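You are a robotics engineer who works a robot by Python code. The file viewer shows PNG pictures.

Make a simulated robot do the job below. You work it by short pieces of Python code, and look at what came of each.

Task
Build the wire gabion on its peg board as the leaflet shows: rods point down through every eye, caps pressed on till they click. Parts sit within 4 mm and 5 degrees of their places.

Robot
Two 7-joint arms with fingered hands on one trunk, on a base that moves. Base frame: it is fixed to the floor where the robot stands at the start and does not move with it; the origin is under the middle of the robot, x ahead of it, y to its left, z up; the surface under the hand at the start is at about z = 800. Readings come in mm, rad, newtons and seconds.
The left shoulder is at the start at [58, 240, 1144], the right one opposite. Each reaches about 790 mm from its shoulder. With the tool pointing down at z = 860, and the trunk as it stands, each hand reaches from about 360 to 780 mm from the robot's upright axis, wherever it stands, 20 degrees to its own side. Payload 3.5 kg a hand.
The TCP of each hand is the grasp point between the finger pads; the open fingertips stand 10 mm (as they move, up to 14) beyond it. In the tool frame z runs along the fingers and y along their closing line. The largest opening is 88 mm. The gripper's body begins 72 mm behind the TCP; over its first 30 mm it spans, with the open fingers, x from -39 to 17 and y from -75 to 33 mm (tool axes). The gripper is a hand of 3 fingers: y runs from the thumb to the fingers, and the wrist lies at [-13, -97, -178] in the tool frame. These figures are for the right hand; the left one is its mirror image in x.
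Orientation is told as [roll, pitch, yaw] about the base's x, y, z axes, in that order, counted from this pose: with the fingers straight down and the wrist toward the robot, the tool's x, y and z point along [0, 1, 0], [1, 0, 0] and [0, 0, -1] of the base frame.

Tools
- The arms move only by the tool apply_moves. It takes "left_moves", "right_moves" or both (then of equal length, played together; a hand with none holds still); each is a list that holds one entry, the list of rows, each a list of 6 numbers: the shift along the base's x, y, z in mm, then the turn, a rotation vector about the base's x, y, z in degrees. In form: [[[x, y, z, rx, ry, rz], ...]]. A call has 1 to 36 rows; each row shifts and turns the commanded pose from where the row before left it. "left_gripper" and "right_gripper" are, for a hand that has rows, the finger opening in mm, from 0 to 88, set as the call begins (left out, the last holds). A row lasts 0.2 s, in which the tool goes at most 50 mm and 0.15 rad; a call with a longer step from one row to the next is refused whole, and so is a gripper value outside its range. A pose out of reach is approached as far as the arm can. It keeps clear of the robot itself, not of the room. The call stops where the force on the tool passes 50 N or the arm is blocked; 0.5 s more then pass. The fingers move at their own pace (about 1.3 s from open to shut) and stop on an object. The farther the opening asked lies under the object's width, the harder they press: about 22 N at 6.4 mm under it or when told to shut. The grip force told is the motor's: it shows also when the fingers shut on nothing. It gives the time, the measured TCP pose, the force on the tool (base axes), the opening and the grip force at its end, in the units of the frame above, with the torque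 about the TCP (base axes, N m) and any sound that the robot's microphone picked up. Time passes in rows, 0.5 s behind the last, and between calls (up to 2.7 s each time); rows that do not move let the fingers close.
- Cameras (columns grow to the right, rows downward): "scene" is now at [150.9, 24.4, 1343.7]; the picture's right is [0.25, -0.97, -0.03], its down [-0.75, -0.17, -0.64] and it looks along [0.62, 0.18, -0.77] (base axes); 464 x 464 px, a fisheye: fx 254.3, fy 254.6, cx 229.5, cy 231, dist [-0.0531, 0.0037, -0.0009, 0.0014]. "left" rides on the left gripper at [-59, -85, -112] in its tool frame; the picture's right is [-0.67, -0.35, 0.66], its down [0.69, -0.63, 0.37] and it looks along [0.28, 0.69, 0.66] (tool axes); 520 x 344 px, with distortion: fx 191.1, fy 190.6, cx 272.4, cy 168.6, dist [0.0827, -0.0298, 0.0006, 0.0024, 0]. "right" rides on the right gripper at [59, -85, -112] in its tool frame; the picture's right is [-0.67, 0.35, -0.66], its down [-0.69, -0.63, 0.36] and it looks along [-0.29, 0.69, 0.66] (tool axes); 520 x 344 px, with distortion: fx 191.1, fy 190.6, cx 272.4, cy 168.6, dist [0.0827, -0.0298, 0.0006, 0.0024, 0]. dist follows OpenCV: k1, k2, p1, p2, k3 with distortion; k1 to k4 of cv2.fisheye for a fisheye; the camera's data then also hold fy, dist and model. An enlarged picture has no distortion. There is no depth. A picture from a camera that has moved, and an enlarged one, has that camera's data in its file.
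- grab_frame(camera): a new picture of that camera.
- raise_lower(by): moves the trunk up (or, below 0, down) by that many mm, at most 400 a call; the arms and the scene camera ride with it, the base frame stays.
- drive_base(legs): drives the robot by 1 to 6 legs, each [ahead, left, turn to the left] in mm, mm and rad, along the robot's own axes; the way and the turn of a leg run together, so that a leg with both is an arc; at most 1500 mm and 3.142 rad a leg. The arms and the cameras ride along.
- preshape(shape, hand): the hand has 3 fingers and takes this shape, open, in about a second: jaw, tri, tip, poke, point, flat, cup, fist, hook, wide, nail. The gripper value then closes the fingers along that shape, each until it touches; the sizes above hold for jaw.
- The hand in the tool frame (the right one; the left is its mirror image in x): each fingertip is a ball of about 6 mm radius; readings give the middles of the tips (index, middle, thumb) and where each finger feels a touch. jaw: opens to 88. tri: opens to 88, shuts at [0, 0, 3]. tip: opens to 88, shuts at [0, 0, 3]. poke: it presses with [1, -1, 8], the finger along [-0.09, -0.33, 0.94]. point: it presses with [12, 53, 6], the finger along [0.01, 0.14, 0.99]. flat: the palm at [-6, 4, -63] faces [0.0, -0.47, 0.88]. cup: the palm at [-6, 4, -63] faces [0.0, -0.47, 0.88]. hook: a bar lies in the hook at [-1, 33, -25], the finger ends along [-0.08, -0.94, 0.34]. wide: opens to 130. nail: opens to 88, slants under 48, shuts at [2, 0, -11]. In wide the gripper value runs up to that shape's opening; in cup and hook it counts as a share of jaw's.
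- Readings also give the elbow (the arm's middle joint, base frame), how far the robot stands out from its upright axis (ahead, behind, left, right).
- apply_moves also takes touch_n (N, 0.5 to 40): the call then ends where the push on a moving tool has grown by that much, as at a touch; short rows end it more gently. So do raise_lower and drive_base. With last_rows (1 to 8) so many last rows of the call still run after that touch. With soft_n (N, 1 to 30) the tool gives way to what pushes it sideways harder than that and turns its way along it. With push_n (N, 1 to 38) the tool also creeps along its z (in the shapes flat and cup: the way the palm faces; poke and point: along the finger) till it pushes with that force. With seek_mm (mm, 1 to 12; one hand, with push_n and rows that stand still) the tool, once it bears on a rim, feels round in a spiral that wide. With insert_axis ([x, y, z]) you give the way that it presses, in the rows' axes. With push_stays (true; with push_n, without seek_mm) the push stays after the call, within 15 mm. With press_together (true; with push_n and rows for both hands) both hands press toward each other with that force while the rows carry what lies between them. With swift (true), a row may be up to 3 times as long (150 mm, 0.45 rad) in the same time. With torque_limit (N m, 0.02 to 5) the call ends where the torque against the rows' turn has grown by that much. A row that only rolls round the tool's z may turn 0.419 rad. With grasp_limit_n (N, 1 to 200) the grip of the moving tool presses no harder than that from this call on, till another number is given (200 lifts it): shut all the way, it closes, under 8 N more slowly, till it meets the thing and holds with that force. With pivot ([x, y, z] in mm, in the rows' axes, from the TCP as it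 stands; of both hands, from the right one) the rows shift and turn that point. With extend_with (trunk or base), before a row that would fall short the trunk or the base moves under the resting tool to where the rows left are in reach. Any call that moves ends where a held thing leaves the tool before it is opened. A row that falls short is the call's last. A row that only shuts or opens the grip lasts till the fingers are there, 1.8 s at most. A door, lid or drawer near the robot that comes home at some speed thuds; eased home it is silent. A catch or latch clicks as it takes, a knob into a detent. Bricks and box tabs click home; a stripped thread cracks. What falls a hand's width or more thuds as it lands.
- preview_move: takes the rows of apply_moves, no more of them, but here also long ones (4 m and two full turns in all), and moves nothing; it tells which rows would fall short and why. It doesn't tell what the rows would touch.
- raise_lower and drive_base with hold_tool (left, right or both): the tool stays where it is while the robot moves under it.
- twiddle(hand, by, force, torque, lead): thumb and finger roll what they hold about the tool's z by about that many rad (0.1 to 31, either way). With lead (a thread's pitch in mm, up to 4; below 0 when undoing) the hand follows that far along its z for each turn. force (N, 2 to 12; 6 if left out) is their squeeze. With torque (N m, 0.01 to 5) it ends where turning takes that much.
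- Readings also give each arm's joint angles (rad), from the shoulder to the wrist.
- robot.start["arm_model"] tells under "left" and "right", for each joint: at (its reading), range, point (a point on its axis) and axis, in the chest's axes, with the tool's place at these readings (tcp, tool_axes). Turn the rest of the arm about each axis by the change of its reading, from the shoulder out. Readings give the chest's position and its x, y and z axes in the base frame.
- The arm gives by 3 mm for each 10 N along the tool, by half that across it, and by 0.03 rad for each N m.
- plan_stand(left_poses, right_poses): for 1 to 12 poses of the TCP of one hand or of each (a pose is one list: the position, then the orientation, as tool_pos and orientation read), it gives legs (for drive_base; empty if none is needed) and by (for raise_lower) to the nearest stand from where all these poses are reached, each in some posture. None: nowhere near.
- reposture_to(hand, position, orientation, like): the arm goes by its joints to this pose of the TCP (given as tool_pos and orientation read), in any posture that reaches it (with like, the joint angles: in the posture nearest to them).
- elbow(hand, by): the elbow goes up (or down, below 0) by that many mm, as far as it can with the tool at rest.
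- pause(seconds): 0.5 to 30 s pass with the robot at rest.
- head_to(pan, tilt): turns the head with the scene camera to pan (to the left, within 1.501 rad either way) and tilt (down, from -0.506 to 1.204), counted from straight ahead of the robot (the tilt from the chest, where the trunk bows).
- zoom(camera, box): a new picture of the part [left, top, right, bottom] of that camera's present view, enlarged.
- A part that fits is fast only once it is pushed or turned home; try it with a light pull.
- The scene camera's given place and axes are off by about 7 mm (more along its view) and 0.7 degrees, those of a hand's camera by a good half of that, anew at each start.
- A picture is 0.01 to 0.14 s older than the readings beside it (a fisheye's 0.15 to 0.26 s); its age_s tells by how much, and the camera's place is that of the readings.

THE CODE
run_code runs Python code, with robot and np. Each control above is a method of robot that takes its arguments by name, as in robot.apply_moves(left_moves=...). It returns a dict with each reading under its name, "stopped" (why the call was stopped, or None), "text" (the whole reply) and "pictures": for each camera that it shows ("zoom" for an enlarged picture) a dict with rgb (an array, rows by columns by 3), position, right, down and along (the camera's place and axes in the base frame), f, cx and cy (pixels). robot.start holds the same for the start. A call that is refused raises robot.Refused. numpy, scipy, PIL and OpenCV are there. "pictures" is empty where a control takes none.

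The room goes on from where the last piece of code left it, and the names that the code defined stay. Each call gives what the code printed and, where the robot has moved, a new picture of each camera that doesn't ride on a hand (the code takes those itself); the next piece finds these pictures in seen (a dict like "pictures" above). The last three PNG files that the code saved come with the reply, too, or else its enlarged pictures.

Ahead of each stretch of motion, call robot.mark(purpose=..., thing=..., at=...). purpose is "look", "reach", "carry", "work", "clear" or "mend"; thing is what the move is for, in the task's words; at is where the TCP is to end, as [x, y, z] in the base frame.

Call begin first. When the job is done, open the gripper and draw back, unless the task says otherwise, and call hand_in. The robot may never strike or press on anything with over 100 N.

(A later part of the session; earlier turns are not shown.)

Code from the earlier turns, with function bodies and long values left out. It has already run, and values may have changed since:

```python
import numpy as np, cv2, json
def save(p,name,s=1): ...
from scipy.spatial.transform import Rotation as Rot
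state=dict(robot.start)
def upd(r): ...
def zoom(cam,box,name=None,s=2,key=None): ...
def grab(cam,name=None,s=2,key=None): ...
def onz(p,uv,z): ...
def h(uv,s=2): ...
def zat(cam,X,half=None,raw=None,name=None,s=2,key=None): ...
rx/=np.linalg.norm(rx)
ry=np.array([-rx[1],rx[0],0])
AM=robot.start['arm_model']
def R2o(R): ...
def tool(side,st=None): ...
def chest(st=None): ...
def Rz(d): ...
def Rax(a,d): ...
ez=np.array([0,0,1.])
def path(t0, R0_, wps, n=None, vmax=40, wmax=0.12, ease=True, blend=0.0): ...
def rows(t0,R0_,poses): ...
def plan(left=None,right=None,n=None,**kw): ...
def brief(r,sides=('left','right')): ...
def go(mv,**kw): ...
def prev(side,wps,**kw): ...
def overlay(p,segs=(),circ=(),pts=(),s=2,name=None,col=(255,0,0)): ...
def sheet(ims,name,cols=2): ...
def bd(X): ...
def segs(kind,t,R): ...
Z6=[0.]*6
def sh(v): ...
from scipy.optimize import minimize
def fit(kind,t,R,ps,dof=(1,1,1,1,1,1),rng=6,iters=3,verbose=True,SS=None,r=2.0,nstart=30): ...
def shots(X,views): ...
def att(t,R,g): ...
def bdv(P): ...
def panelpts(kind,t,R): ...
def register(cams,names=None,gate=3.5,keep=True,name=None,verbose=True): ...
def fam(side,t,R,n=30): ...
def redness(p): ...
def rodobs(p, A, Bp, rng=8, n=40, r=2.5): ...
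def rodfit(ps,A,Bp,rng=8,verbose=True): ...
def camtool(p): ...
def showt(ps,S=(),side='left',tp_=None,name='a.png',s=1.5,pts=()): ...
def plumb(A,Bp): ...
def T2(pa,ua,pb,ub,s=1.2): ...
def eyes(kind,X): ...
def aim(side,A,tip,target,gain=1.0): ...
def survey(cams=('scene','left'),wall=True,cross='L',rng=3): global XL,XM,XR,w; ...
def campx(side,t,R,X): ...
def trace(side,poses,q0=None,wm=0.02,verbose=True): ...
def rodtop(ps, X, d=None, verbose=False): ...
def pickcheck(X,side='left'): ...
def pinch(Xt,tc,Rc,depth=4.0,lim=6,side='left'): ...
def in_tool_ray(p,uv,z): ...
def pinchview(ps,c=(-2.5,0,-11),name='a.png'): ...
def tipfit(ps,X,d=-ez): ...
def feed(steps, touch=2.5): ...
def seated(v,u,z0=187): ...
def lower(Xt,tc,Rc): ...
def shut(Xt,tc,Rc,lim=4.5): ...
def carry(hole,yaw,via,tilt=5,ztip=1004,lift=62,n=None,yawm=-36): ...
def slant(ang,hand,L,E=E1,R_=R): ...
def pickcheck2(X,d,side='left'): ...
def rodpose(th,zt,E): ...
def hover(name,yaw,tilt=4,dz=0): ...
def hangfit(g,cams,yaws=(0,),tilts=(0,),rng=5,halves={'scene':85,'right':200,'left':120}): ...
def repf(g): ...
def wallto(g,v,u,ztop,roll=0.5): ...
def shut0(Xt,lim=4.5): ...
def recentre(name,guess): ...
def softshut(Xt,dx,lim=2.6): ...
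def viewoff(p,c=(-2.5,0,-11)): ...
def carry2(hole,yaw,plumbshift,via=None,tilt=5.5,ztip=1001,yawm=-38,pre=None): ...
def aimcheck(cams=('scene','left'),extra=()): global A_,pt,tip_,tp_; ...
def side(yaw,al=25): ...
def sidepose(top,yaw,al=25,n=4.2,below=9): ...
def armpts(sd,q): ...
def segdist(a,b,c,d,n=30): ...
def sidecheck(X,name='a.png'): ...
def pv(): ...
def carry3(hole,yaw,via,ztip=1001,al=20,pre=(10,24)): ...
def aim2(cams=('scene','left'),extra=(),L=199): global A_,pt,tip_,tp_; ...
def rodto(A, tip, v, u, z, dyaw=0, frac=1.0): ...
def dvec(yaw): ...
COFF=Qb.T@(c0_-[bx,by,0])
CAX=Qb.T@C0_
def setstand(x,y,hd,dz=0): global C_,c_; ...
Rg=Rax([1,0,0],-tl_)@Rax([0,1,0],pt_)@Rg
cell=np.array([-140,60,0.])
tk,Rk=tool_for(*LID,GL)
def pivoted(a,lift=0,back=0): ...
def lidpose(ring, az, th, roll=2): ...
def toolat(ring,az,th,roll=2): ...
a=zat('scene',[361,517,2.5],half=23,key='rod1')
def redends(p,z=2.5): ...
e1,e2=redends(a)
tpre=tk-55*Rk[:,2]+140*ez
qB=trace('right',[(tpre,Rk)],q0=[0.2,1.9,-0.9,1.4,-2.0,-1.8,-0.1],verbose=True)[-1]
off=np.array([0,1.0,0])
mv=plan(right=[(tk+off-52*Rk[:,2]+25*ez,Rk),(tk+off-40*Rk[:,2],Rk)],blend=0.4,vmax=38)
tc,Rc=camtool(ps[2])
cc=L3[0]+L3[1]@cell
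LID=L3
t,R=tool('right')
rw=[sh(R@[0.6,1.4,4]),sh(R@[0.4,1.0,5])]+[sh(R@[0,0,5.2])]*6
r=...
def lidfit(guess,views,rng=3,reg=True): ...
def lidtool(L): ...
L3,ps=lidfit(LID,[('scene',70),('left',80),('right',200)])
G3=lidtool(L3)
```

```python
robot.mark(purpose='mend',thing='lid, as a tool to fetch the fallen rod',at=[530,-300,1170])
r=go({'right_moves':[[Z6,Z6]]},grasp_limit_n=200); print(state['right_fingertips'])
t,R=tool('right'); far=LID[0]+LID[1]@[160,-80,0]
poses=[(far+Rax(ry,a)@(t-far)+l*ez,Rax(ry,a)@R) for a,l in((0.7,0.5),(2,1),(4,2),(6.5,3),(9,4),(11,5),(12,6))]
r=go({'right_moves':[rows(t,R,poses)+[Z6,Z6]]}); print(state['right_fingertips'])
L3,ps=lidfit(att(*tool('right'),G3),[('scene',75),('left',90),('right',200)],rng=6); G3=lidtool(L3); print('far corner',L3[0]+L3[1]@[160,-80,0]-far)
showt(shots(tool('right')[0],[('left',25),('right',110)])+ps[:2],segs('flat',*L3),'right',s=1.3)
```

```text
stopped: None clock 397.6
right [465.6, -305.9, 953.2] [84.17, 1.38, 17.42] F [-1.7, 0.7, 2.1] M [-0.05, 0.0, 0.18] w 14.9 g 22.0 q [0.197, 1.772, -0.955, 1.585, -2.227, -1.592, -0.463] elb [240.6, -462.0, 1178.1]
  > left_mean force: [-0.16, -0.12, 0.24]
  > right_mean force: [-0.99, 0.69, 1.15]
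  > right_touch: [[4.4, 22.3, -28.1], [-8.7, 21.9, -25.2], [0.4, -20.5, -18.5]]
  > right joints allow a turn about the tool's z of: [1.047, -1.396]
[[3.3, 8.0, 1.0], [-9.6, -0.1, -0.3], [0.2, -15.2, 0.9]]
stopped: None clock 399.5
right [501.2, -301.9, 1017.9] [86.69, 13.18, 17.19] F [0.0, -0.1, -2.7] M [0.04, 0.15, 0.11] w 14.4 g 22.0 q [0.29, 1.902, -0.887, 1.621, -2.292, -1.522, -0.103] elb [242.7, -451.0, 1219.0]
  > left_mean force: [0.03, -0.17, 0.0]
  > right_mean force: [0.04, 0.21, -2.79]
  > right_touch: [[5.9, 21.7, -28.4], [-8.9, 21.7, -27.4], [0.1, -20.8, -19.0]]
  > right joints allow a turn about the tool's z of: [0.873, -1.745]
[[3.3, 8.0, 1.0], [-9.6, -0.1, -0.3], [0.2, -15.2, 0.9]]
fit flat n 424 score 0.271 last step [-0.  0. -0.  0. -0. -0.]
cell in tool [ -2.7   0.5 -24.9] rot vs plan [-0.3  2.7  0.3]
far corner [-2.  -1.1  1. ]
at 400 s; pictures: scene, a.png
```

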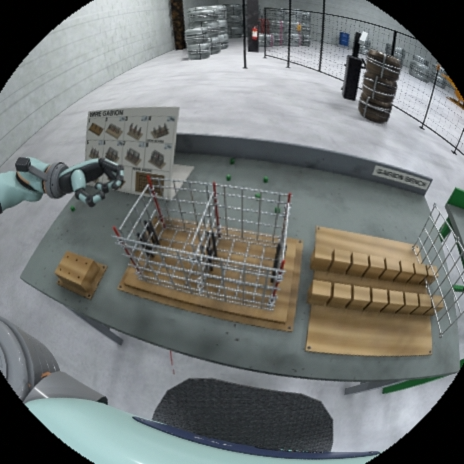

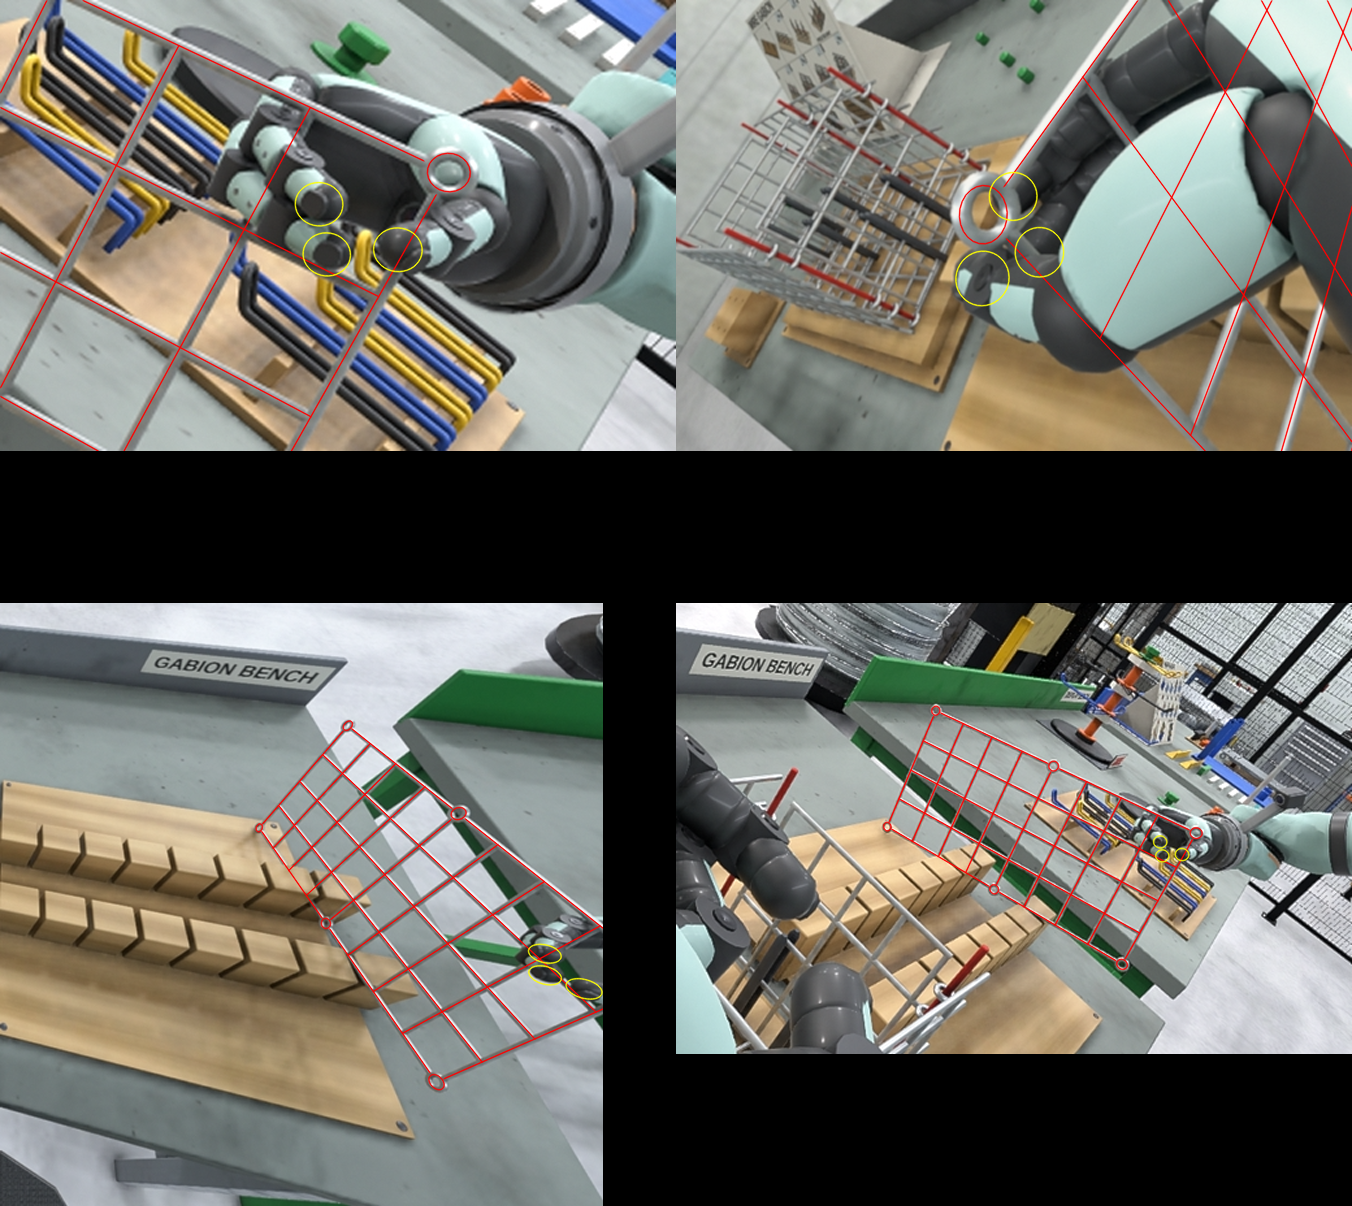

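```python
GL=G3; t,R=tool('right'); far=L3[0]+L3[1]@[160,-80,0]
def piv2(a,l,b): Q=Rax(ry,a-12); return far+Q@(t-far)+l*ez-b*rx,Q@R
wl=[piv2(20,14,0),piv2(30,36,14),piv2(42,58,60),piv2(55,72,135),piv2(68,80,225),piv2(80,78,320),piv2(90,68,420)]
ps_=path(t,R,wl,vmax=36,wmax=0.085,blend=0.5)
for tt,Rr in ps_[::2]+ps_[-1:]:
    pts=panelpts('flat',*att(tt,Rr,GL)); print(tt.round(0),'low',pts[np.argmin(pts[:,2])].round(0),'below 860:',(lambda m:(pts[m,0].min().round(0),pts[m,0].max().round(0)) if m.any() else None)(pts[:,2]<860))
mv={'right_moves':[rows(t,R,ps_)+[Z6]]}; pvw=robot.preview_move(**mv)['text']; print(len(ps_),pvw)
```

```text
[ 510. -301. 1032.] low [ 769. -299.  811.] below 860: (np.float64(610.0), np.float64(779.0))
[ 543. -298. 1087.] low [ 765. -299.  828.] below 860: (np.float64(728.0), np.float64(769.0))
[ 566. -296. 1138.] low [ 744. -301.  847.] below 860: (np.float64(739.0), np.float64(750.0))
[ 577. -295. 1179.] low [ 708. -304.  864.] below 860: None
[ 577. -295. 1206.] low [ 656. -309.  873.] below 860: None
[ 571. -296. 1221.] low [ 597. -314.  881.] below 860: None
[ 559. -297. 1226.] low [ 533. -320.  886.] below 860: None
[ 539. -298. 1216.] low [ 459. -327.  885.] below 860: None
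[ 502. -302. 1191.] low [ 371. -335.  877.] below 860: None
[ 491. -303. 1184.] low [ 508. -330.  873.] below 860: None
18 every row is in reach
right fingertips at the last pose, as now bent (base frame): [[494.0, -301.0, 1178.0], [483.0, -306.0, 1186.0], [492.0, -306.0, 1201.0]]
at 400 s; pictures: scene
```

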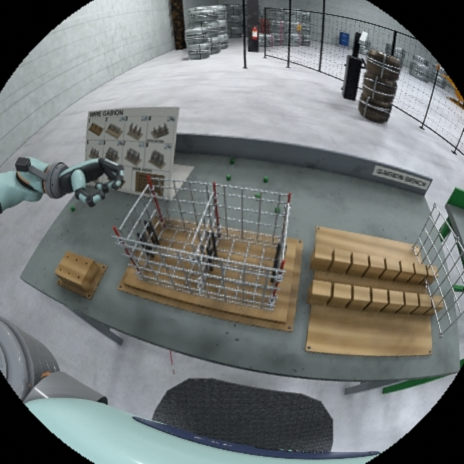

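```python
r=go(mv); print(state['right_fingertips'])
L3,ps=lidfit(att(*tool('right'),GL),[('scene',90),('left',90),('right',200)],rng=8); G3=lidtool(L3); print('working eye',L3[0]+L3[1]@[160,80,0],'in tool',G3[0]+G3[1]@[160,80,0])
showt(ps,segs('flat',*L3),'right',s=1.3)
```

```text
stopped: None clock 403.8
right [492.5, -303.2, 1186.3] [178.19, 77.98, 99.47] F [0.4, 0.8, -3.6] M [0.11, -0.18, 0.01] w 14.2 g 21.6 q [0.808, 2.007, -0.831, 1.473, -2.389, -2.253, 2.161] elb [234.6, -441.0, 1261.3]
  > right_touch: [[8.1, 22.7, -30.9], [-10.3, 23.6, -28.2], [-0.8, -19.9, -20.1]]
  > right joints allow a turn about the tool's z of: [0.175, -3.142]
[[5.6, 8.3, 0.5], [-8.0, 1.3, 1.6], [-0.8, -13.8, 0.0]]
fit flat n 284 score 0.177 last step [-0.  0. -0.  0. -0.  0.]
cell in tool [ -3.9   1.8 -24.8] rot vs plan [-3.8  2.  -4. ]
working eye [ 537.2 -342.7  882.3] in tool [  33.4  287.9 -109.5]
at 404 s; pictures: scene, a.png
```

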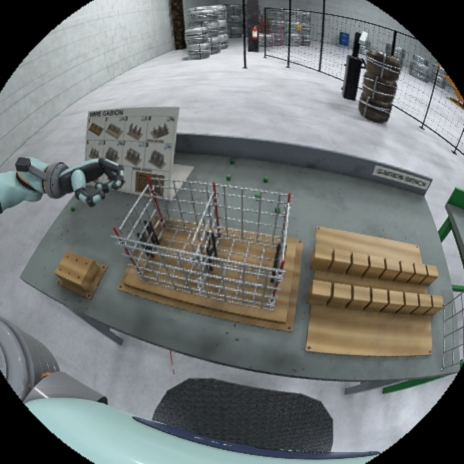

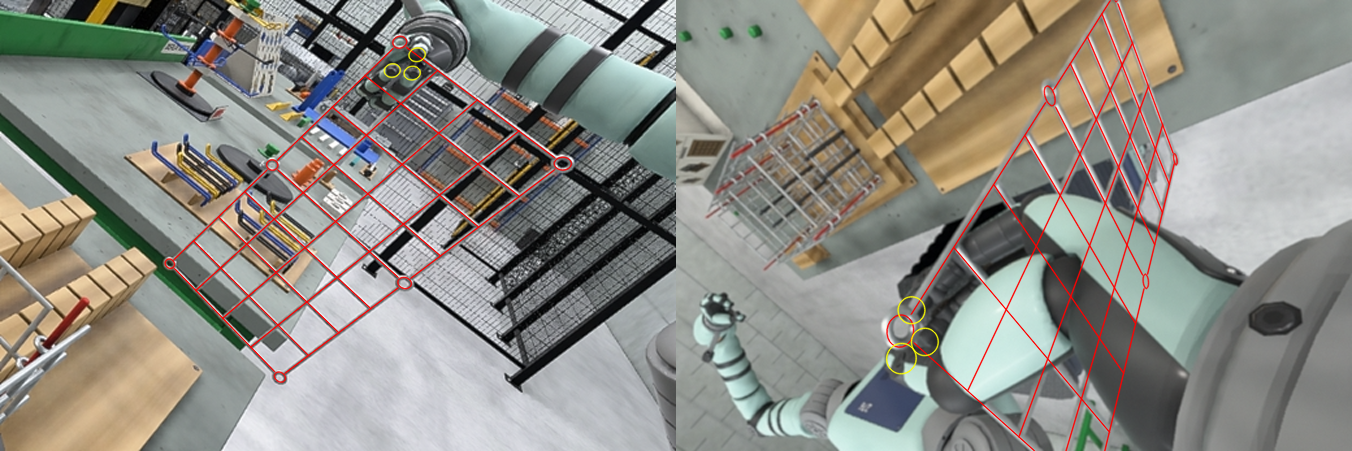

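```python
GL=G3
pr=grab('right','r.png',2.5); a=zoom('right',[250,20,430,140],'a.png',2)
print(state['stands out'],state['robot x, y, heading'])
```

```text
[446.0, 249.0, 592.0, 653.0] [102.7, 67.6, 0.097]
at 404 s; pictures: r.png, a.png
```

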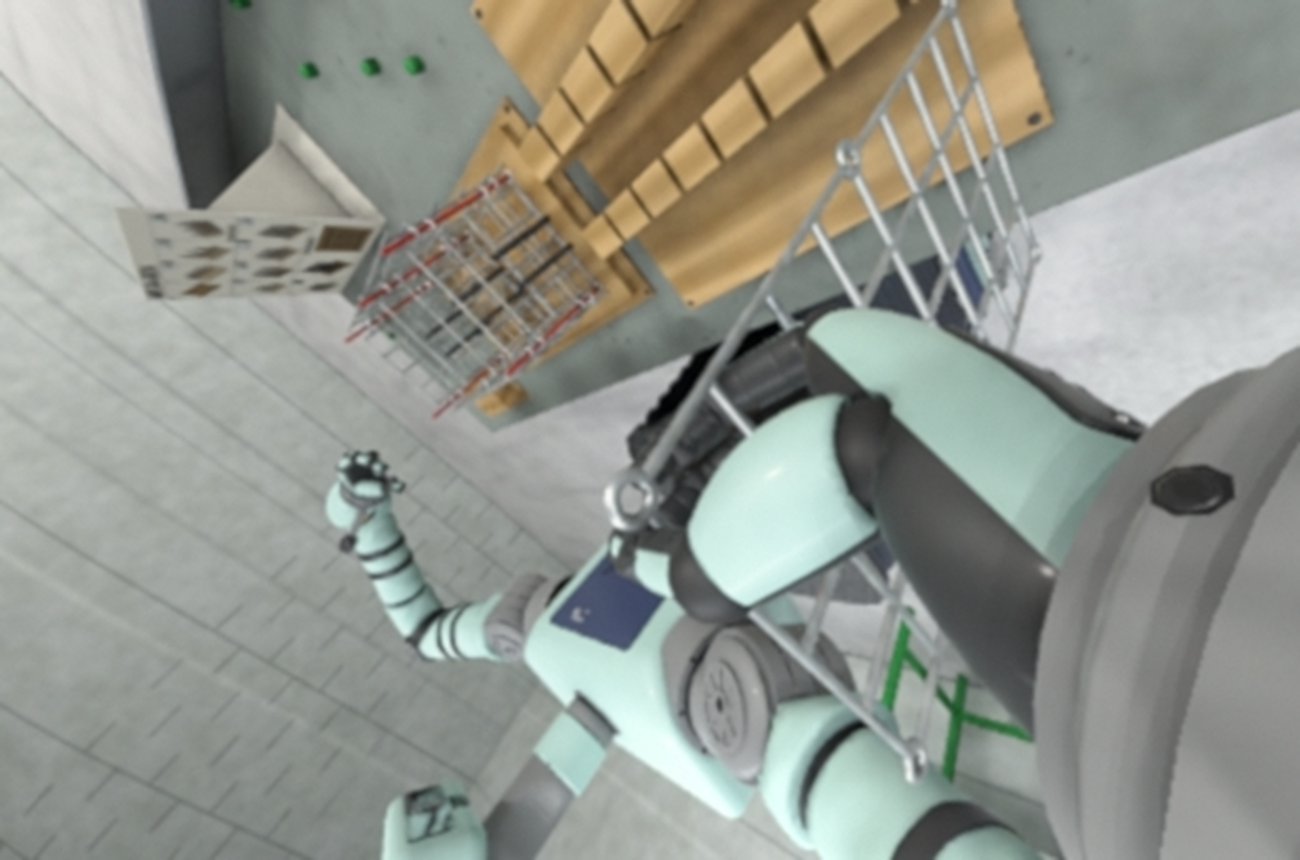

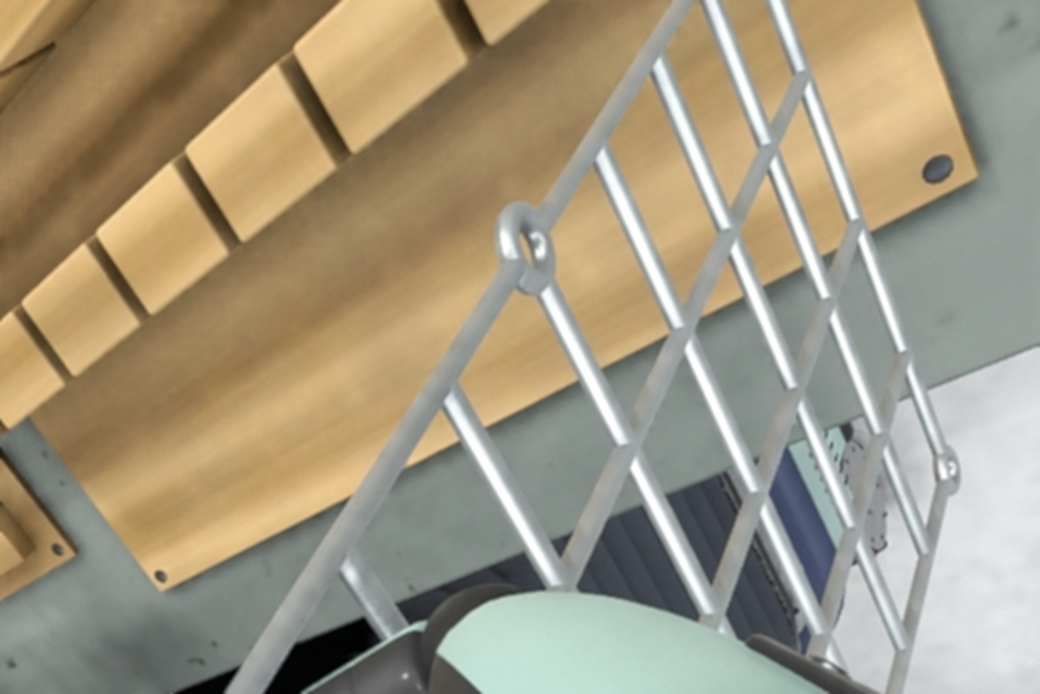

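```python
def rob(X):
    x,y,hd=state['robot x, y, heading']; return (np.array(X,float)-[x,y,0])@Rz(np.degrees(hd))
print('wheel',rob(onz(a,h([[885,545],[880,430]],2),0)).round(0),'skirt',rob(onz(a,h([[850,520]],2),100)).round(0))
print('bench behind',onz(pr,h([[888,710],[948,780]],2.5),0).round(0))
P0=np.array([278.5,468.7,2.5]); av=dvec(30.56); nv=np.cross(ez,av)
S=np.array([70,530,0.]); cen=S-58*nv-240*av; print('centre',cen)
setstand(cen[0],cen[1],120.5,-229)
def arminfo(sd,P,q0):
    Q=trace(sd,P,q0=q0,verbose=False); rg=np.array(AM[sd]['range'])
    for q,(tt,Rr) in zip(Q,P):
        J,t,R=armpts(sd,q); print('   ',tt.round(0),q.round(2).tolist(),'m %.2f'%np.minimum(q-rg[:,0],rg[:,1]-q).min(),'el',J[3].round(0),'wr',J[5].round(0),'err',np.linalg.norm(t-tt).round(1))
    return Q
z7=5.1*ez
P=[toolat(P0+215*av+z7+30*ez,30.5,0),toolat(P0+205*av+z7,30.5,0),toolat(P0+180*av+z7,30.5,0),toolat(P0+30*av-12*nv+z7,30.5,15),toolat(P0+30*av+150*nv+z7,30.5,15),toolat(P0+30*av+310*nv+z7,30.5,15),toolat(P0-25*av+320*nv+z7,30.5,20),toolat(P0+20*av+320*nv+z7+100*ez,30.5,20),toolat(P0+70*av+320*nv+z7+70*ez,30.5,0),toolat(P0+20*av+320*nv+z7+250*ez,30.5,-20)]
Q=arminfo('right',P,[0.17,0.83,-1.48,0.95,0.19,-0.96,0.22])
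c_,C_=chest()
```

```text
wheel [[-252. -171.    0.]
 [-129. -208.    0.]] skirt [[-161. -183.  100.]]
bench behind [[-3345.  1349.     0.]
 [-4456.  1290.     0.]]
centre [-107.2  358.     0. ]
    [480. 597. 346.] [-0.16, 0.53, -1.53, 0.4, 0.0, -1.36, 0.81] m 0.37 el [227. 515. 660.] wr [321. 479. 392.] err 0.2
    [471. 592. 316.] [-0.14, 0.42, -1.57, 0.21, -0.04, -1.15, 0.77] m 0.17 el [198. 503. 647.] wr [311. 482. 383.] err 5.5
    [450. 580. 316.] [-0.15, 0.37, -1.54, 0.2, -0.03, -1.24, 0.78] m 0.17 el [187. 495. 643.] wr [290. 466. 376.] err 3.6
    [395. 533. 300.] [-0.21, 0.55, -1.51, 0.75, -0.05, -1.46, 0.81] m 0.72 el [238. 508. 667.] wr [252. 423. 393.] err 0.1
    [312. 673. 300.] [0.02, 0.69, -1.4, 1.04, 0.15, -1.52, 0.5] m 1.00 el [232. 592. 672.] wr [170. 563. 393.] err 0.1
    [231. 810. 300.] [0.29, 0.63, -1.35, 0.88, 0.3, -1.41, 0.19] m 0.85 el [171. 655. 665.] wr [ 89. 701. 394.] err 0.1
    [200. 804. 290.] [0.3, 0.62, -1.34, 0.94, 0.33, -1.38, 0.16] m 0.90 el [166. 658. 664.] wr [ 65. 699. 399.] err 0.1
    [239. 827. 390.] [0.23, 1.01, -1.24, 1.52, 0.47, -1.61, 0.17] m 1.00 el [256. 687. 740.] wr [104. 721. 498.] err 0.1
    [192. 799. 386.] [0.21, 0.66, -1.17, 1.21, 0.41, -2.07, 0.3] m 0.79 el [191. 645. 669.] wr [ 34. 680. 431.] err 0.1
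    [ 57. 720. 556.] [-0.13, 0.23, -0.68, 1.66, -0.19, -2.78, -0.02] m 0.08 el [147. 501. 630.] wr [-104.  599.  530.] err 0.1
at 404 s; pictures: none, as the robot has not moved
```

```python
x0,y0,h0=state['robot x, y, heading']
def arc(x,y,hd,leg,n=12):
    out=[]; a_,l_,f=leg
    for s in np.linspace(0,1,n+1):
        th=f*s; V=np.eye(2)*s if abs(f)<1e-6 else np.array([[np.sin(th),-(1-np.cos(th))],[1-np.cos(th),np.sin(th)]])/f
        d=Rz(np.degrees(hd))[:2,:2]@V@[a_,l_]; out.append((x+d[0],y+d[1],hd+th))
    return out
def legto(x,y,hd,X,Y,HD):
    f=HD-hd; D=Rz(np.degrees(hd))[:2,:2].T@[X-x,Y-y]; V=np.eye(2) if abs(f)<1e-6 else np.array([[np.sin(f),-(1-np.cos(f))],[1-np.cos(f),np.sin(f)]])/f
    v=np.linalg.solve(V,D); return [float(v[0]),float(v[1]),float(f)]
leg1=[-400.,0.,0.]; x1,y1,h1=arc(x0,y0,h0,leg1)[-1]; print(x1,y1,h1)
setstand(x1,y1,np.degrees(h1)); Q1=Rz(np.degrees(h1)); W=lambda p: np.array([x1,y1,0])+Q1@np.array(p,float); hd1=np.degrees(h1)
t,R=tool('right'); t0=t+[x1-x0,y1-y0,0]
wl=[toolat(W([370,-470,770]),hd1+68,8),toolat(W([300,-500,610]),hd1+35,12),toolat(W([200,-520,470]),hd1-5,15),toolat(W([70,-490,350]),hd1-50,15),toolat(W([-70,-420,275]),hd1-90,15)]
Q=arminfo('right',[(t0,R)]+path(t0,R,wl,n=12,blend=0.5),state['right_joint angles'])
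S=330*av+400*nv; cen=S-58*nv-240*av; leg2=legto(x1,y1,h1,cen[0],cen[1],np.radians(120.56)); print(cen,leg2)
J=armpts('right',Q[-1])[0]; lp=panelpts('flat',*att(*wl[-1],GL)); Rr=lambda X:(np.array(X)-[x1,y1,0])@Q1
for x,y,hd in arc(x1,y1,h1,leg2,8):
    T_=lambda X:Rr(X)@Rz(np.degrees(hd)).T+[x,y,0]
    print(round(x),round(y),round(np.degrees(hd)),'elbow v',bd(T_(J[3]))[0].round(),'wrist v',bd(T_(J[5]))[0].round(),'lid v',bd(T_(lp))[:,0].max().round(),'left hand',T_(tool('left')[0]+[x1-x0,y1-y0,0]).round())
c_,C_=chest()
```

```text
-295.41967502533214 28.860816248610853 0.097
    [  94. -342. 1186.] [0.78, 2.0, -0.84, 1.48, -2.42, -2.22, 2.12] m 0.45 el [-162. -482. 1267.] wr [ 119. -535. 1244.] err 0.0
    [ 108. -340. 1142.] [0.69, 2.02, -0.89, 1.55, -2.54, -1.96, 1.94] m 0.32 el [-165. -482. 1269.] wr [ 110. -533. 1204.] err 0.1
    [ 127. -341. 1055.] [0.54, 2.02, -0.97, 1.68, -2.68, -1.5, 1.68] m 0.19 el [-164. -483. 1265.] wr [  84. -526. 1127.] err 0.1
    [ 119. -360.  974.] [0.39, 2.02, -1.11, 1.8, -2.57, -1.11, 1.31] m 0.29 el [-166. -485. 1261.] wr [  28. -524. 1053.] err 0.1
    [ 108. -383.  897.] [0.29, 1.93, -1.22, 1.85, -2.29, -0.84, 0.9] m 0.57 el [-163. -494. 1232.] wr [ -23. -512.  982.] err 0.1
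    [  86. -416.  838.] [0.17, 1.83, -1.27, 1.85, -1.83, -0.79, 0.51] m 0.66 el [-166. -501. 1199.] wr [ -74. -504.  926.] err 0.1
    [  63. -450.  779.] [0.06, 1.67, -1.27, 1.8, -1.41, -0.84, 0.24] m 0.72 el [-175. -507. 1151.] wr [-113. -489.  871.] err 0.1
    [  16. -475.  731.] [-0.06, 1.52, -1.25, 1.76, -1.05, -1.01, 0.1] m 0.75 el [-197. -506. 1107.] wr [-163. -463.  825.] err 0.1
    [ -40. -496.  687.] [-0.18, 1.34, -1.2, 1.68, -0.8, -1.18, 0.09] m 0.83 el [-229. -496. 1061.] wr [-209. -434.  781.] err 0.1
    [ -97. -516.  645.] [-0.26, 1.15, -1.12, 1.55, -0.62, -1.28, 0.14] m 0.89 el [-262. -476. 1017.] wr [-242. -409.  738.] err 0.1
    [-179. -510.  613.] [-0.37, 0.96, -1.04, 1.45, -0.48, -1.41, 0.22] m 0.78 el [-306. -445.  983.] wr [-288. -367.  707.] err 0.1
    [-264. -502.  582.] [-0.44, 0.77, -0.96, 1.29, -0.39, -1.46, 0.34] m 0.72 el [-340. -405.  954.] wr [-328. -334.  676.] err 0.1
    [-306. -498.  567.] [-0.45, 0.68, -0.93, 1.18, -0.35, -1.46, 0.41] m 0.70 el [-351. -384.  941.] wr [-345. -322.  661.] err 0.1
[-96.4 340.3   0. ] [437.62490034911775, -43.24949548212325, 2.007168946204364]
-295 29 6 elbow v -954.0 wrist v -943.0 lid v -763.0 left hand [  42.  327. 1117.]
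-241 36 20 elbow v -795.0 wrist v -800.0 lid v -596.0 left hand [  12.  408. 1117.]
-190 56 34 elbow v -639.0 wrist v -659.0 lid v -435.0 left hand [ -37.  479. 1117.]
-146 88 49 elbow v -496.0 wrist v -530.0 lid v -298.0 left hand [-103.  536. 1117.]
-110 130 63 elbow v -375.0 wrist v -421.0 lid v -196.0 left hand [-180.  575. 1117.]
-87 179 77 elbow v -283.0 wrist v -338.0 lid v -134.0 left hand [-265.  593. 1117.]
-76 233 92 elbow v -226.0 wrist v -286.0 lid v -116.0 left hand [-352.  590. 1117.]
-80 288 106 elbow v -207.0 wrist v -269.0 lid v -113.0 left hand [-435.  565. 1117.]
-96 340 121 elbow v -228.0 wrist v -288.0 lid v -144.0 left hand [-509.  520. 1117.]
at 404 s; pictures: none, as the robot has not moved
```

```python
def tableclr(J):
    # least distance of the arm's axis from the table's slab (with 60 mm of apron) 
    pts=np.vstack([np.linspace(J[1],J[3],15),np.linspace(J[3],J[5],15)]); b=bd(pts)
    dv=np.maximum(-234-b[:,0],0); du=np.maximum(b[:,1]-635,0); dz=np.maximum(np.maximum(pts[:,2]-800,700-pts[:,2]),0)
    return round(float(np.sqrt(dv**2+du**2+dz**2).min()))
def arminfo(sd,P,q0):
    Q=trace(sd,P,q0=q0,verbose=False); rg=np.array(AM[sd]['range'])
    for q,(tt,Rr) in zip(Q,P):
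        J,t,R=armpts(sd,q); print('   ',tt.round(0),q.round(2).tolist(),'m %.2f'%np.minimum(q-rg[:,0],rg[:,1]-q).min(),'el',J[3].round(0),'wr',J[5].round(0),'err',np.linalg.norm(t-tt).round(1),'table',tableclr(J))
    return Q
S=275*av+390*nv; cen=S-58*nv-240*av; print(cen)
setstand(cen[0],cen[1],120.56,-229)
P=[toolat(P0+25*av-30*nv+z7+30*ez,30.5,10),toolat(P0+25*av-12*nv+z7,30.5,10),toolat(P0+25*av+120*nv+z7,30.5,10),toolat(P0+25*av+250*nv+z7,30.5,10),toolat(P0+25*av+320*nv+z7,30.5,10),toolat(P0-25*av+320*nv+z7,30.5,20),toolat(P0+20*av+320*nv+z7+100*ez,30.5,20)]
Q=arminfo('right',P,[-0.3,0.6,-1.0,1.0,-0.3,-1.46,0.41])
Qs=Rz(120.56); print('ring in robot frame',(P0+25*av-30*nv-cen)@Qs)
leg2=legto(x1,y1,h1,cen[0],cen[1],np.radians(120.56)); print(leg2)
J=armpts('right',Q[0])[0]; lp=panelpts('flat',*att(*P[0],GL)); Rr=lambda X:(np.array(X)-cen)@Qs
for x,y,hd in arc(x1,y1,h1,leg2,8):
    T_=lambda X:Rr(X)@Rz(np.degrees(hd)).T+[x,y,0]
    print(round(x),round(y),round(np.degrees(hd)),'table',tableclr(T_(J)),'lid v',bd(T_(lp))[:,0].max().round())
c_,C_=chest()
```

```text
[-138.7  303.7    0. ]
    [377. 502. 338.] [-0.41, 0.63, -1.01, 0.97, -0.35, -1.48, 0.55] m 0.74 el [245. 427. 700.] wr [228. 389. 415.] err 0.1 table 53
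    [368. 518. 308.] [-0.3, 0.52, -1.05, 0.73, -0.38, -1.38, 0.57] m 0.69 el [209. 437. 671.] wr [219. 404. 386.] err 0.1 table 93
    [301. 631. 308.] [-0.15, 0.6, -0.96, 0.93, -0.2, -1.43, 0.27] m 0.90 el [204. 492. 667.] wr [152. 518. 385.] err 0.1 table 95
    [235. 743. 308.] [0.09, 0.56, -0.92, 0.83, -0.08, -1.38, 0.05] m 0.79 el [156. 551. 653.] wr [ 86. 630. 385.] err 0.1 table 139
    [199. 803. 308.] [0.27, 0.47, -0.93, 0.6, -0.06, -1.27, -0.05] m 0.57 el [105. 586. 648.] wr [ 51. 690. 386.] err 0.1 table 186
    [200. 804. 290.] [0.24, 0.56, -0.93, 0.72, 0.02, -1.11, -0.15] m 0.69 el [130. 590. 657.] wr [ 65. 699. 399.] err 0.1 table 160
    [239. 827. 390.] [0.05, 0.92, -0.78, 1.35, 0.26, -1.37, -0.25] m 1.17 el [234. 595. 721.] wr [104. 721. 498.] err 0.1 table 50
ring in robot frame [-100.  -468.1    2.5]
[376.03450044575965, -18.122443858085436, 2.007168946204364]
-295 29 6 table 594 lid v -793.0
-249 37 20 table 492 lid v -628.0
-206 56 34 table 396 lid v -467.0
-170 86 49 table 291 lid v -330.0
-142 123 63 table 180 lid v -226.0
-124 167 77 table 96 lid v -162.0
-117 213 92 table 46 lid v -140.0
-122 260 106 table 31 lid v -132.0
-139 304 121 table 53 lid v -158.0
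at 404 s; pictures: none, as the robot has not moved
```

```python
S=225*av+380*nv; cen=S-58*nv-240*av; ringR=(P0+25*av-35*nv-cen)@Qs; print(cen,ringR)
robot.mark(purpose='mend',thing='fallen rod',at=[float(x) for x in toolat(P0+25*av-35*nv+35*ez,30.5,10)[0]])
r=upd(robot.drive_base(legs=[[-400,0,0]])); brief(r); state['stand']=3; print(state['robot x, y, heading'])
x1,y1,h1=state['robot x, y, heading']; c_,C_=chest(); Q1=Rz(np.degrees(h1)); W=lambda p: np.array([x1,y1,0])+Q1@np.array(p,float); hd1=np.degrees(h1)
t,R=tool('right')
wl=[toolat(W([370,-470,770]),hd1+68,8),toolat(W([300,-510,610]),hd1+35,10),toolat(W([190,-540,470]),hd1-5,12),toolat(W([50,-540,350]),hd1-50,12),toolat(W([ringR[0],ringR[1],272]),hd1-90,10)]
mv=prev('right',wl,blend=0.6,vmax=40,wmax=0.13); Q=arminfo('right',path(t,R,wl,n=8,blend=0.5),state['right_joint angles'])
```

```text
[-176.6  269.6    0. ] [ -95.  -518.1    2.5]
stopped: None clock 406.7
left [40.7, 331.1, 1117.2] [-75.11, -0.46, -20.05] F [0.9, -0.5, -1.2] M [0.03, 0.01, -0.01] w 13.9 g 0.1 q [1.655, 1.984, -1.78, 2.033, -0.169, 1.175, 2.375] elb [-261.0, 560.2, 1241.4]
right [95.4, -339.3, 1185.9] [179.05, 77.98, 100.55] F [-0.2, 0.6, -2.6] M [0.08, -0.15, -0.01] w 14.2 g 21.3 q [0.808, 2.005, -0.831, 1.473, -2.388, -2.255, 2.168] elb [-161.9, -475.8, 1258.7]
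  > right_touch: [[8.0, 21.7, -32.3], [-12.3, 24.2, -28.5], [0.5, -19.8, -19.7]]
[-295.9, 28.8, 0.093]
26 every row is in reach
right fingertips at the last pose, as now bent (base frame): [[-330.0, -573.0, 563.0], [-316.0, -569.0, 572.0], [-328.0, -570.0, 586.0]]
    [ 114. -339. 1118.] [0.68, 2.03, -0.91, 1.58, -2.59, -1.85, 1.9] m 0.28 el [-167. -480. 1261.] wr [ 105. -531. 1183.] err 0.0 table 473
    [ 115. -368.  988.] [0.46, 2.05, -1.15, 1.76, -2.54, -1.24, 1.36] m 0.32 el [-171. -480. 1260.] wr [  29. -536. 1063.] err 0.1 table 441
    [  86. -416.  875.] [0.28, 1.92, -1.34, 1.82, -2.05, -0.95, 0.76] m 0.64 el [-167. -494. 1219.] wr [ -62. -530.  955.] err 0.1 table 471
    [  39. -472.  784.] [0.08, 1.7, -1.39, 1.76, -1.42, -1.03, 0.37] m 0.75 el [-178. -505. 1152.] wr [-142. -511.  867.] err 0.1 table 527
    [ -43. -518.  711.] [-0.13, 1.45, -1.32, 1.66, -0.94, -1.25, 0.27] m 0.85 el [-217. -502. 1081.] wr [-222. -475.  796.] err 0.0 table 600
    [-136. -560.  644.] [-0.28, 1.17, -1.2, 1.43, -0.64, -1.36, 0.35] m 0.88 el [-268. -476. 1014.] wr [-279. -443.  728.] err 0.0 table 651
    [-263. -568.  596.] [-0.39, 0.88, -1.06, 1.18, -0.42, -1.43, 0.47] m 0.76 el [-323. -427.  961.] wr [-342. -399.  676.] err 0.0 table 676
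    [-327. -572.  572.] [-0.39, 0.74, -1.02, 0.98, -0.34, -1.38, 0.56] m 0.76 el [-337. -396.  936.] wr [-366. -389.  650.] err 0.0 table 676
at 407 s; pictures: scene
```

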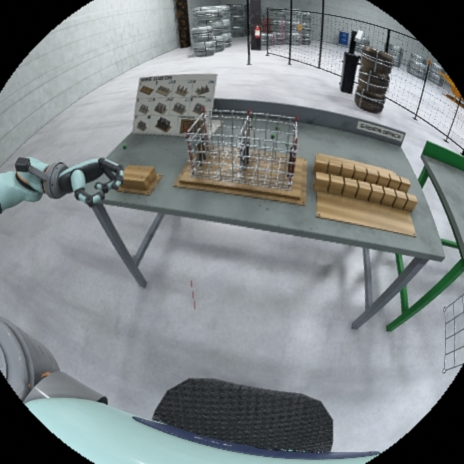

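```python
register(['scene'],verbose=True,gate=6)
a=zat('scene',[361,517,2.5],half=20,key='rod2'); b=zat('scene',[310,845,20],half=20,key='leg2'); e1,e2=redends(a); print(e1,e2,np.linalg.norm(e1-e2),np.degrees(np.arctan2(*(e1-e2)[[1,0]])))
sheet([overlay(a,s=1.5,pts=[e1,e2]),overlay(b,s=1.5,pts=[[299,825,0],[295,864,0],[336,828,0]])],'a.png')
r=go(mv); print(state['right_fingertips'])
r=upd(robot.raise_lower(by=-229)); brief(r); print(state['trunk travel left (down, up)'],state['chest position'],state['chest axes'])
```

```text
scene fix [-0.1  2.6 -0.7] [ 3.1  0.3 -0.2] {'sFL': 0.3, 'sFR': 0.1, 'sBR': 0.5, 'rFL': 0.2, 'rFR': 0.3, 'bFR': 0.2, 'bBR': 0.4}
[450.1 570.4   2.5] [279.  469.4   2.5] 198.71533463382696 30.555648620594543
stopped: None clock 412.5
right [-327.9, -571.3, 572.1] [-137.68, 81.19, -34.49] F [-0.6, 1.2, -2.2] M [-0.14, 0.16, -0.03] w 14.6 g 22.3 q [-0.314, 0.775, -1.232, 0.984, -0.175, -1.459, 0.654] elb [-315.8, -400.0, 929.5]
  > right_touch: [[6.6, 21.8, -36.3], [-10.8, 24.6, -29.3], [1.1, -20.7, -21.8]]
  > right joints allow a turn about the tool's z of: [0.698, -1.222]
[[5.7, 7.9, 0.8], [-9.0, 1.3, -0.8], [0.0, -13.9, 0.5]]
stopped: None clock 415.8
left [41.8, 331.3, 894.2] [-75.06, -0.46, -20.0] F [-0.8, -0.3, -0.9] M [-0.02, -0.02, -0.03] w 13.9 g 0.1 q [1.648, 2.569, -1.384, 2.32, -0.106, 1.395, 2.279] elb [-263.5, 510.0, 1015.0]
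right [-325.8, -571.1, 349.8] [-131.72, 80.67, -28.71] F [-0.6, -0.1, -2.6] M [-0.16, 0.11, -0.04] w 14.7 g 21.9 q [-0.393, 0.62, -0.623, 0.998, -0.754, -1.297, 0.67] elb [-304.3, -366.5, 708.7]
  > right_touch: [[8.4, 20.7, -37.1], [-11.4, 24.7, -30.1], [0.7, -20.4, -20.4]]
  > right hand out of reach, approached as far as the arm can: row 1
[0.0, 455.0] [-166.6, 42.0, 882.9] [[0.8539, 0.0806, -0.5141], [-0.0938, 0.9956, 0.0003], [0.5119, 0.048, 0.8577]]
at 416 s; pictures: scene, a.png
```

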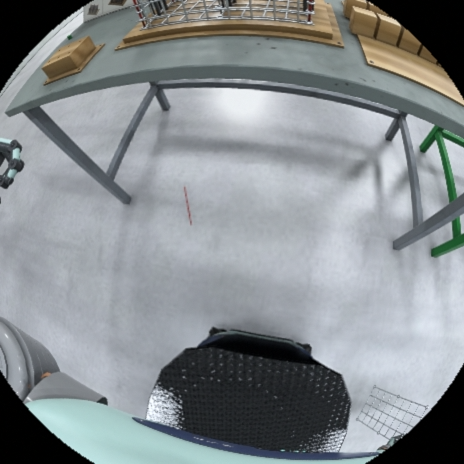

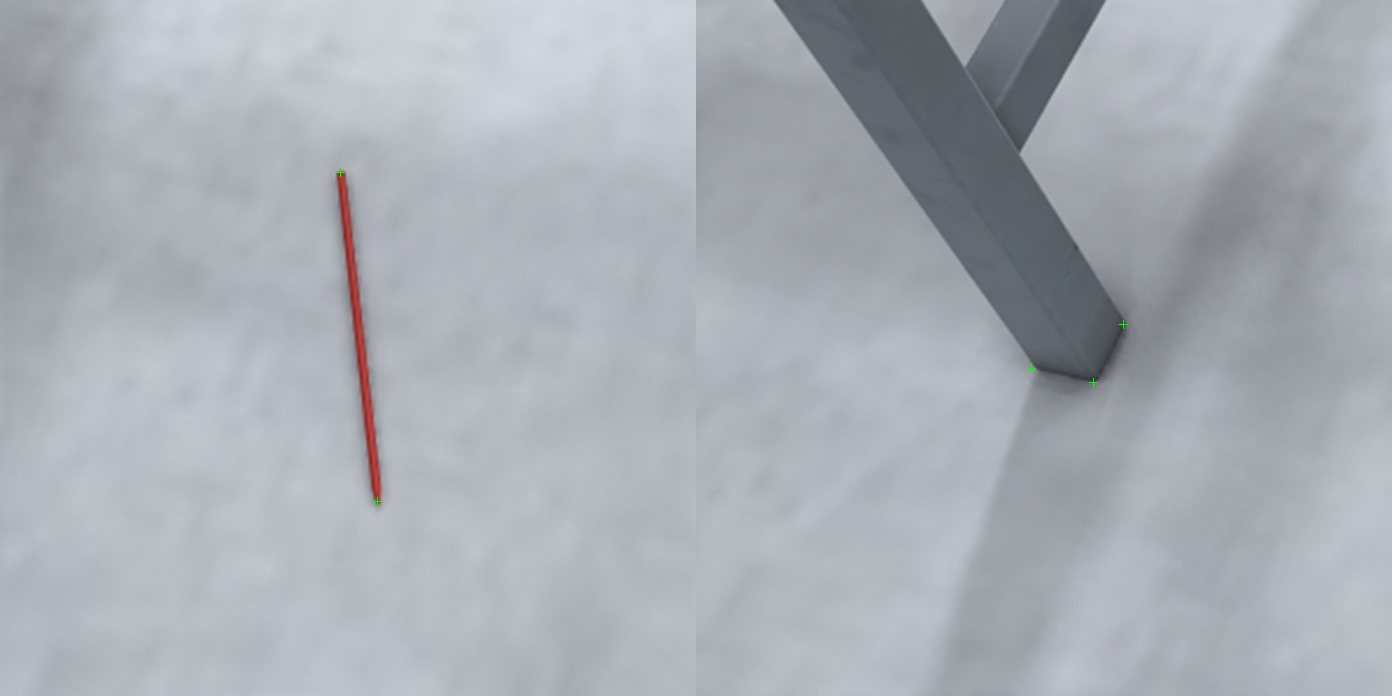

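```python
c_,C_=chest(); bx,by,bh=state['robot x, y, heading']; Qb=Rz(np.degrees(bh)); COFF0,CAX0=COFF,CAX; COFF=Qb.T@(c_-[bx,by,0]); CAX=Qb.T@C_; print(COFF)
q=np.array(state['right_joint angles']); J,t,R=armpts('right',q); print(rob(J).round(0).tolist(),t,tool('right')[0])
print('upper',np.linalg.norm(J[3]-J[1]),'fore',np.linalg.norm(J[5]-J[3]),'hand',np.linalg.norm(t-J[5]))
rg=np.array(AM['right']['range'])
for nm,pt_t in(('tip',[0,0,3]),('nail',[2,0,-11]),('point',[12,53,6]),('flat',[20,89,-14])):
    best=None
    for k in range(12):
        f=lambda q:(lambda J,t,R:(t+R@np.array(pt_t,float))[2])(*armpts('right',q))
        s=minimize(f,np.random.default_rng(k).uniform(rg[:,0],rg[:,1]),bounds=rg,method='L-BFGS-B')
        if best is None or s.fun<best.fun: best=s
    J,t,R=armpts('right',best.x); print(nm,round(best.fun),rob(t).round(0),best.x.round(2))
pr=grab('right','r.png',2); pl=grab('left','l.png',2)
L3,ps=lidfit(att(*tool('right'),GL),[('scene',60),('right',260)],rng=14,reg=False); G3=lidtool(L3); print('working eye',L3[0]+L3[1]@[160,80,0],'in tool',G3[0]+G3[1]@[160,80,0])
showt(ps,segs('flat',*L3),'right',s=1.3)
```

```text
[129.9   1.1 882.9]
[[162.0, -174.0, 864.0], [156.0, -241.0, 869.0], [94.0, -291.0, 828.0], [-45.0, -398.0, 707.0], [-80.0, -415.0, 619.0], [-110.0, -411.0, 427.0], [-99.0, -457.0, 399.0]] [-326.4 -573.2  349.5] [-325.8 -571.1  349.8]
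upper 302.46195801814764 fore 287.33785260676063 hand 202.92139157608804
tip 66 [ 174. -241.   68.] [ 0.6 -0.1  1.6  0.2 -1.2  0.1  0.2]
nail 78 [ 169. -245.   69.] [ 0.6 -0.1  1.6  0.2 -2.   0.2  0.1]
point 33 [ 148. -269.   72.] [ 0.6 -0.1  1.5  0.2 -1.   0.  -1. ]
flat 21 [ 104. -225.   81.] [ 0.6 -0.1  1.5  0.2 -1.1 -0.3  0.2]
fit flat n 289 score 0.205 last step [-0.  0. -0. -0. -0. -0.]
cell in tool [ -1.7   2.6 -28.4] rot vs plan [-7.8 14.3 -8.3]
working eye [-352.2 -467.4   55.8] in tool [  37.8  279.2 -139.5]
at 416 s; pictures: r.png, l.png, a.png
```

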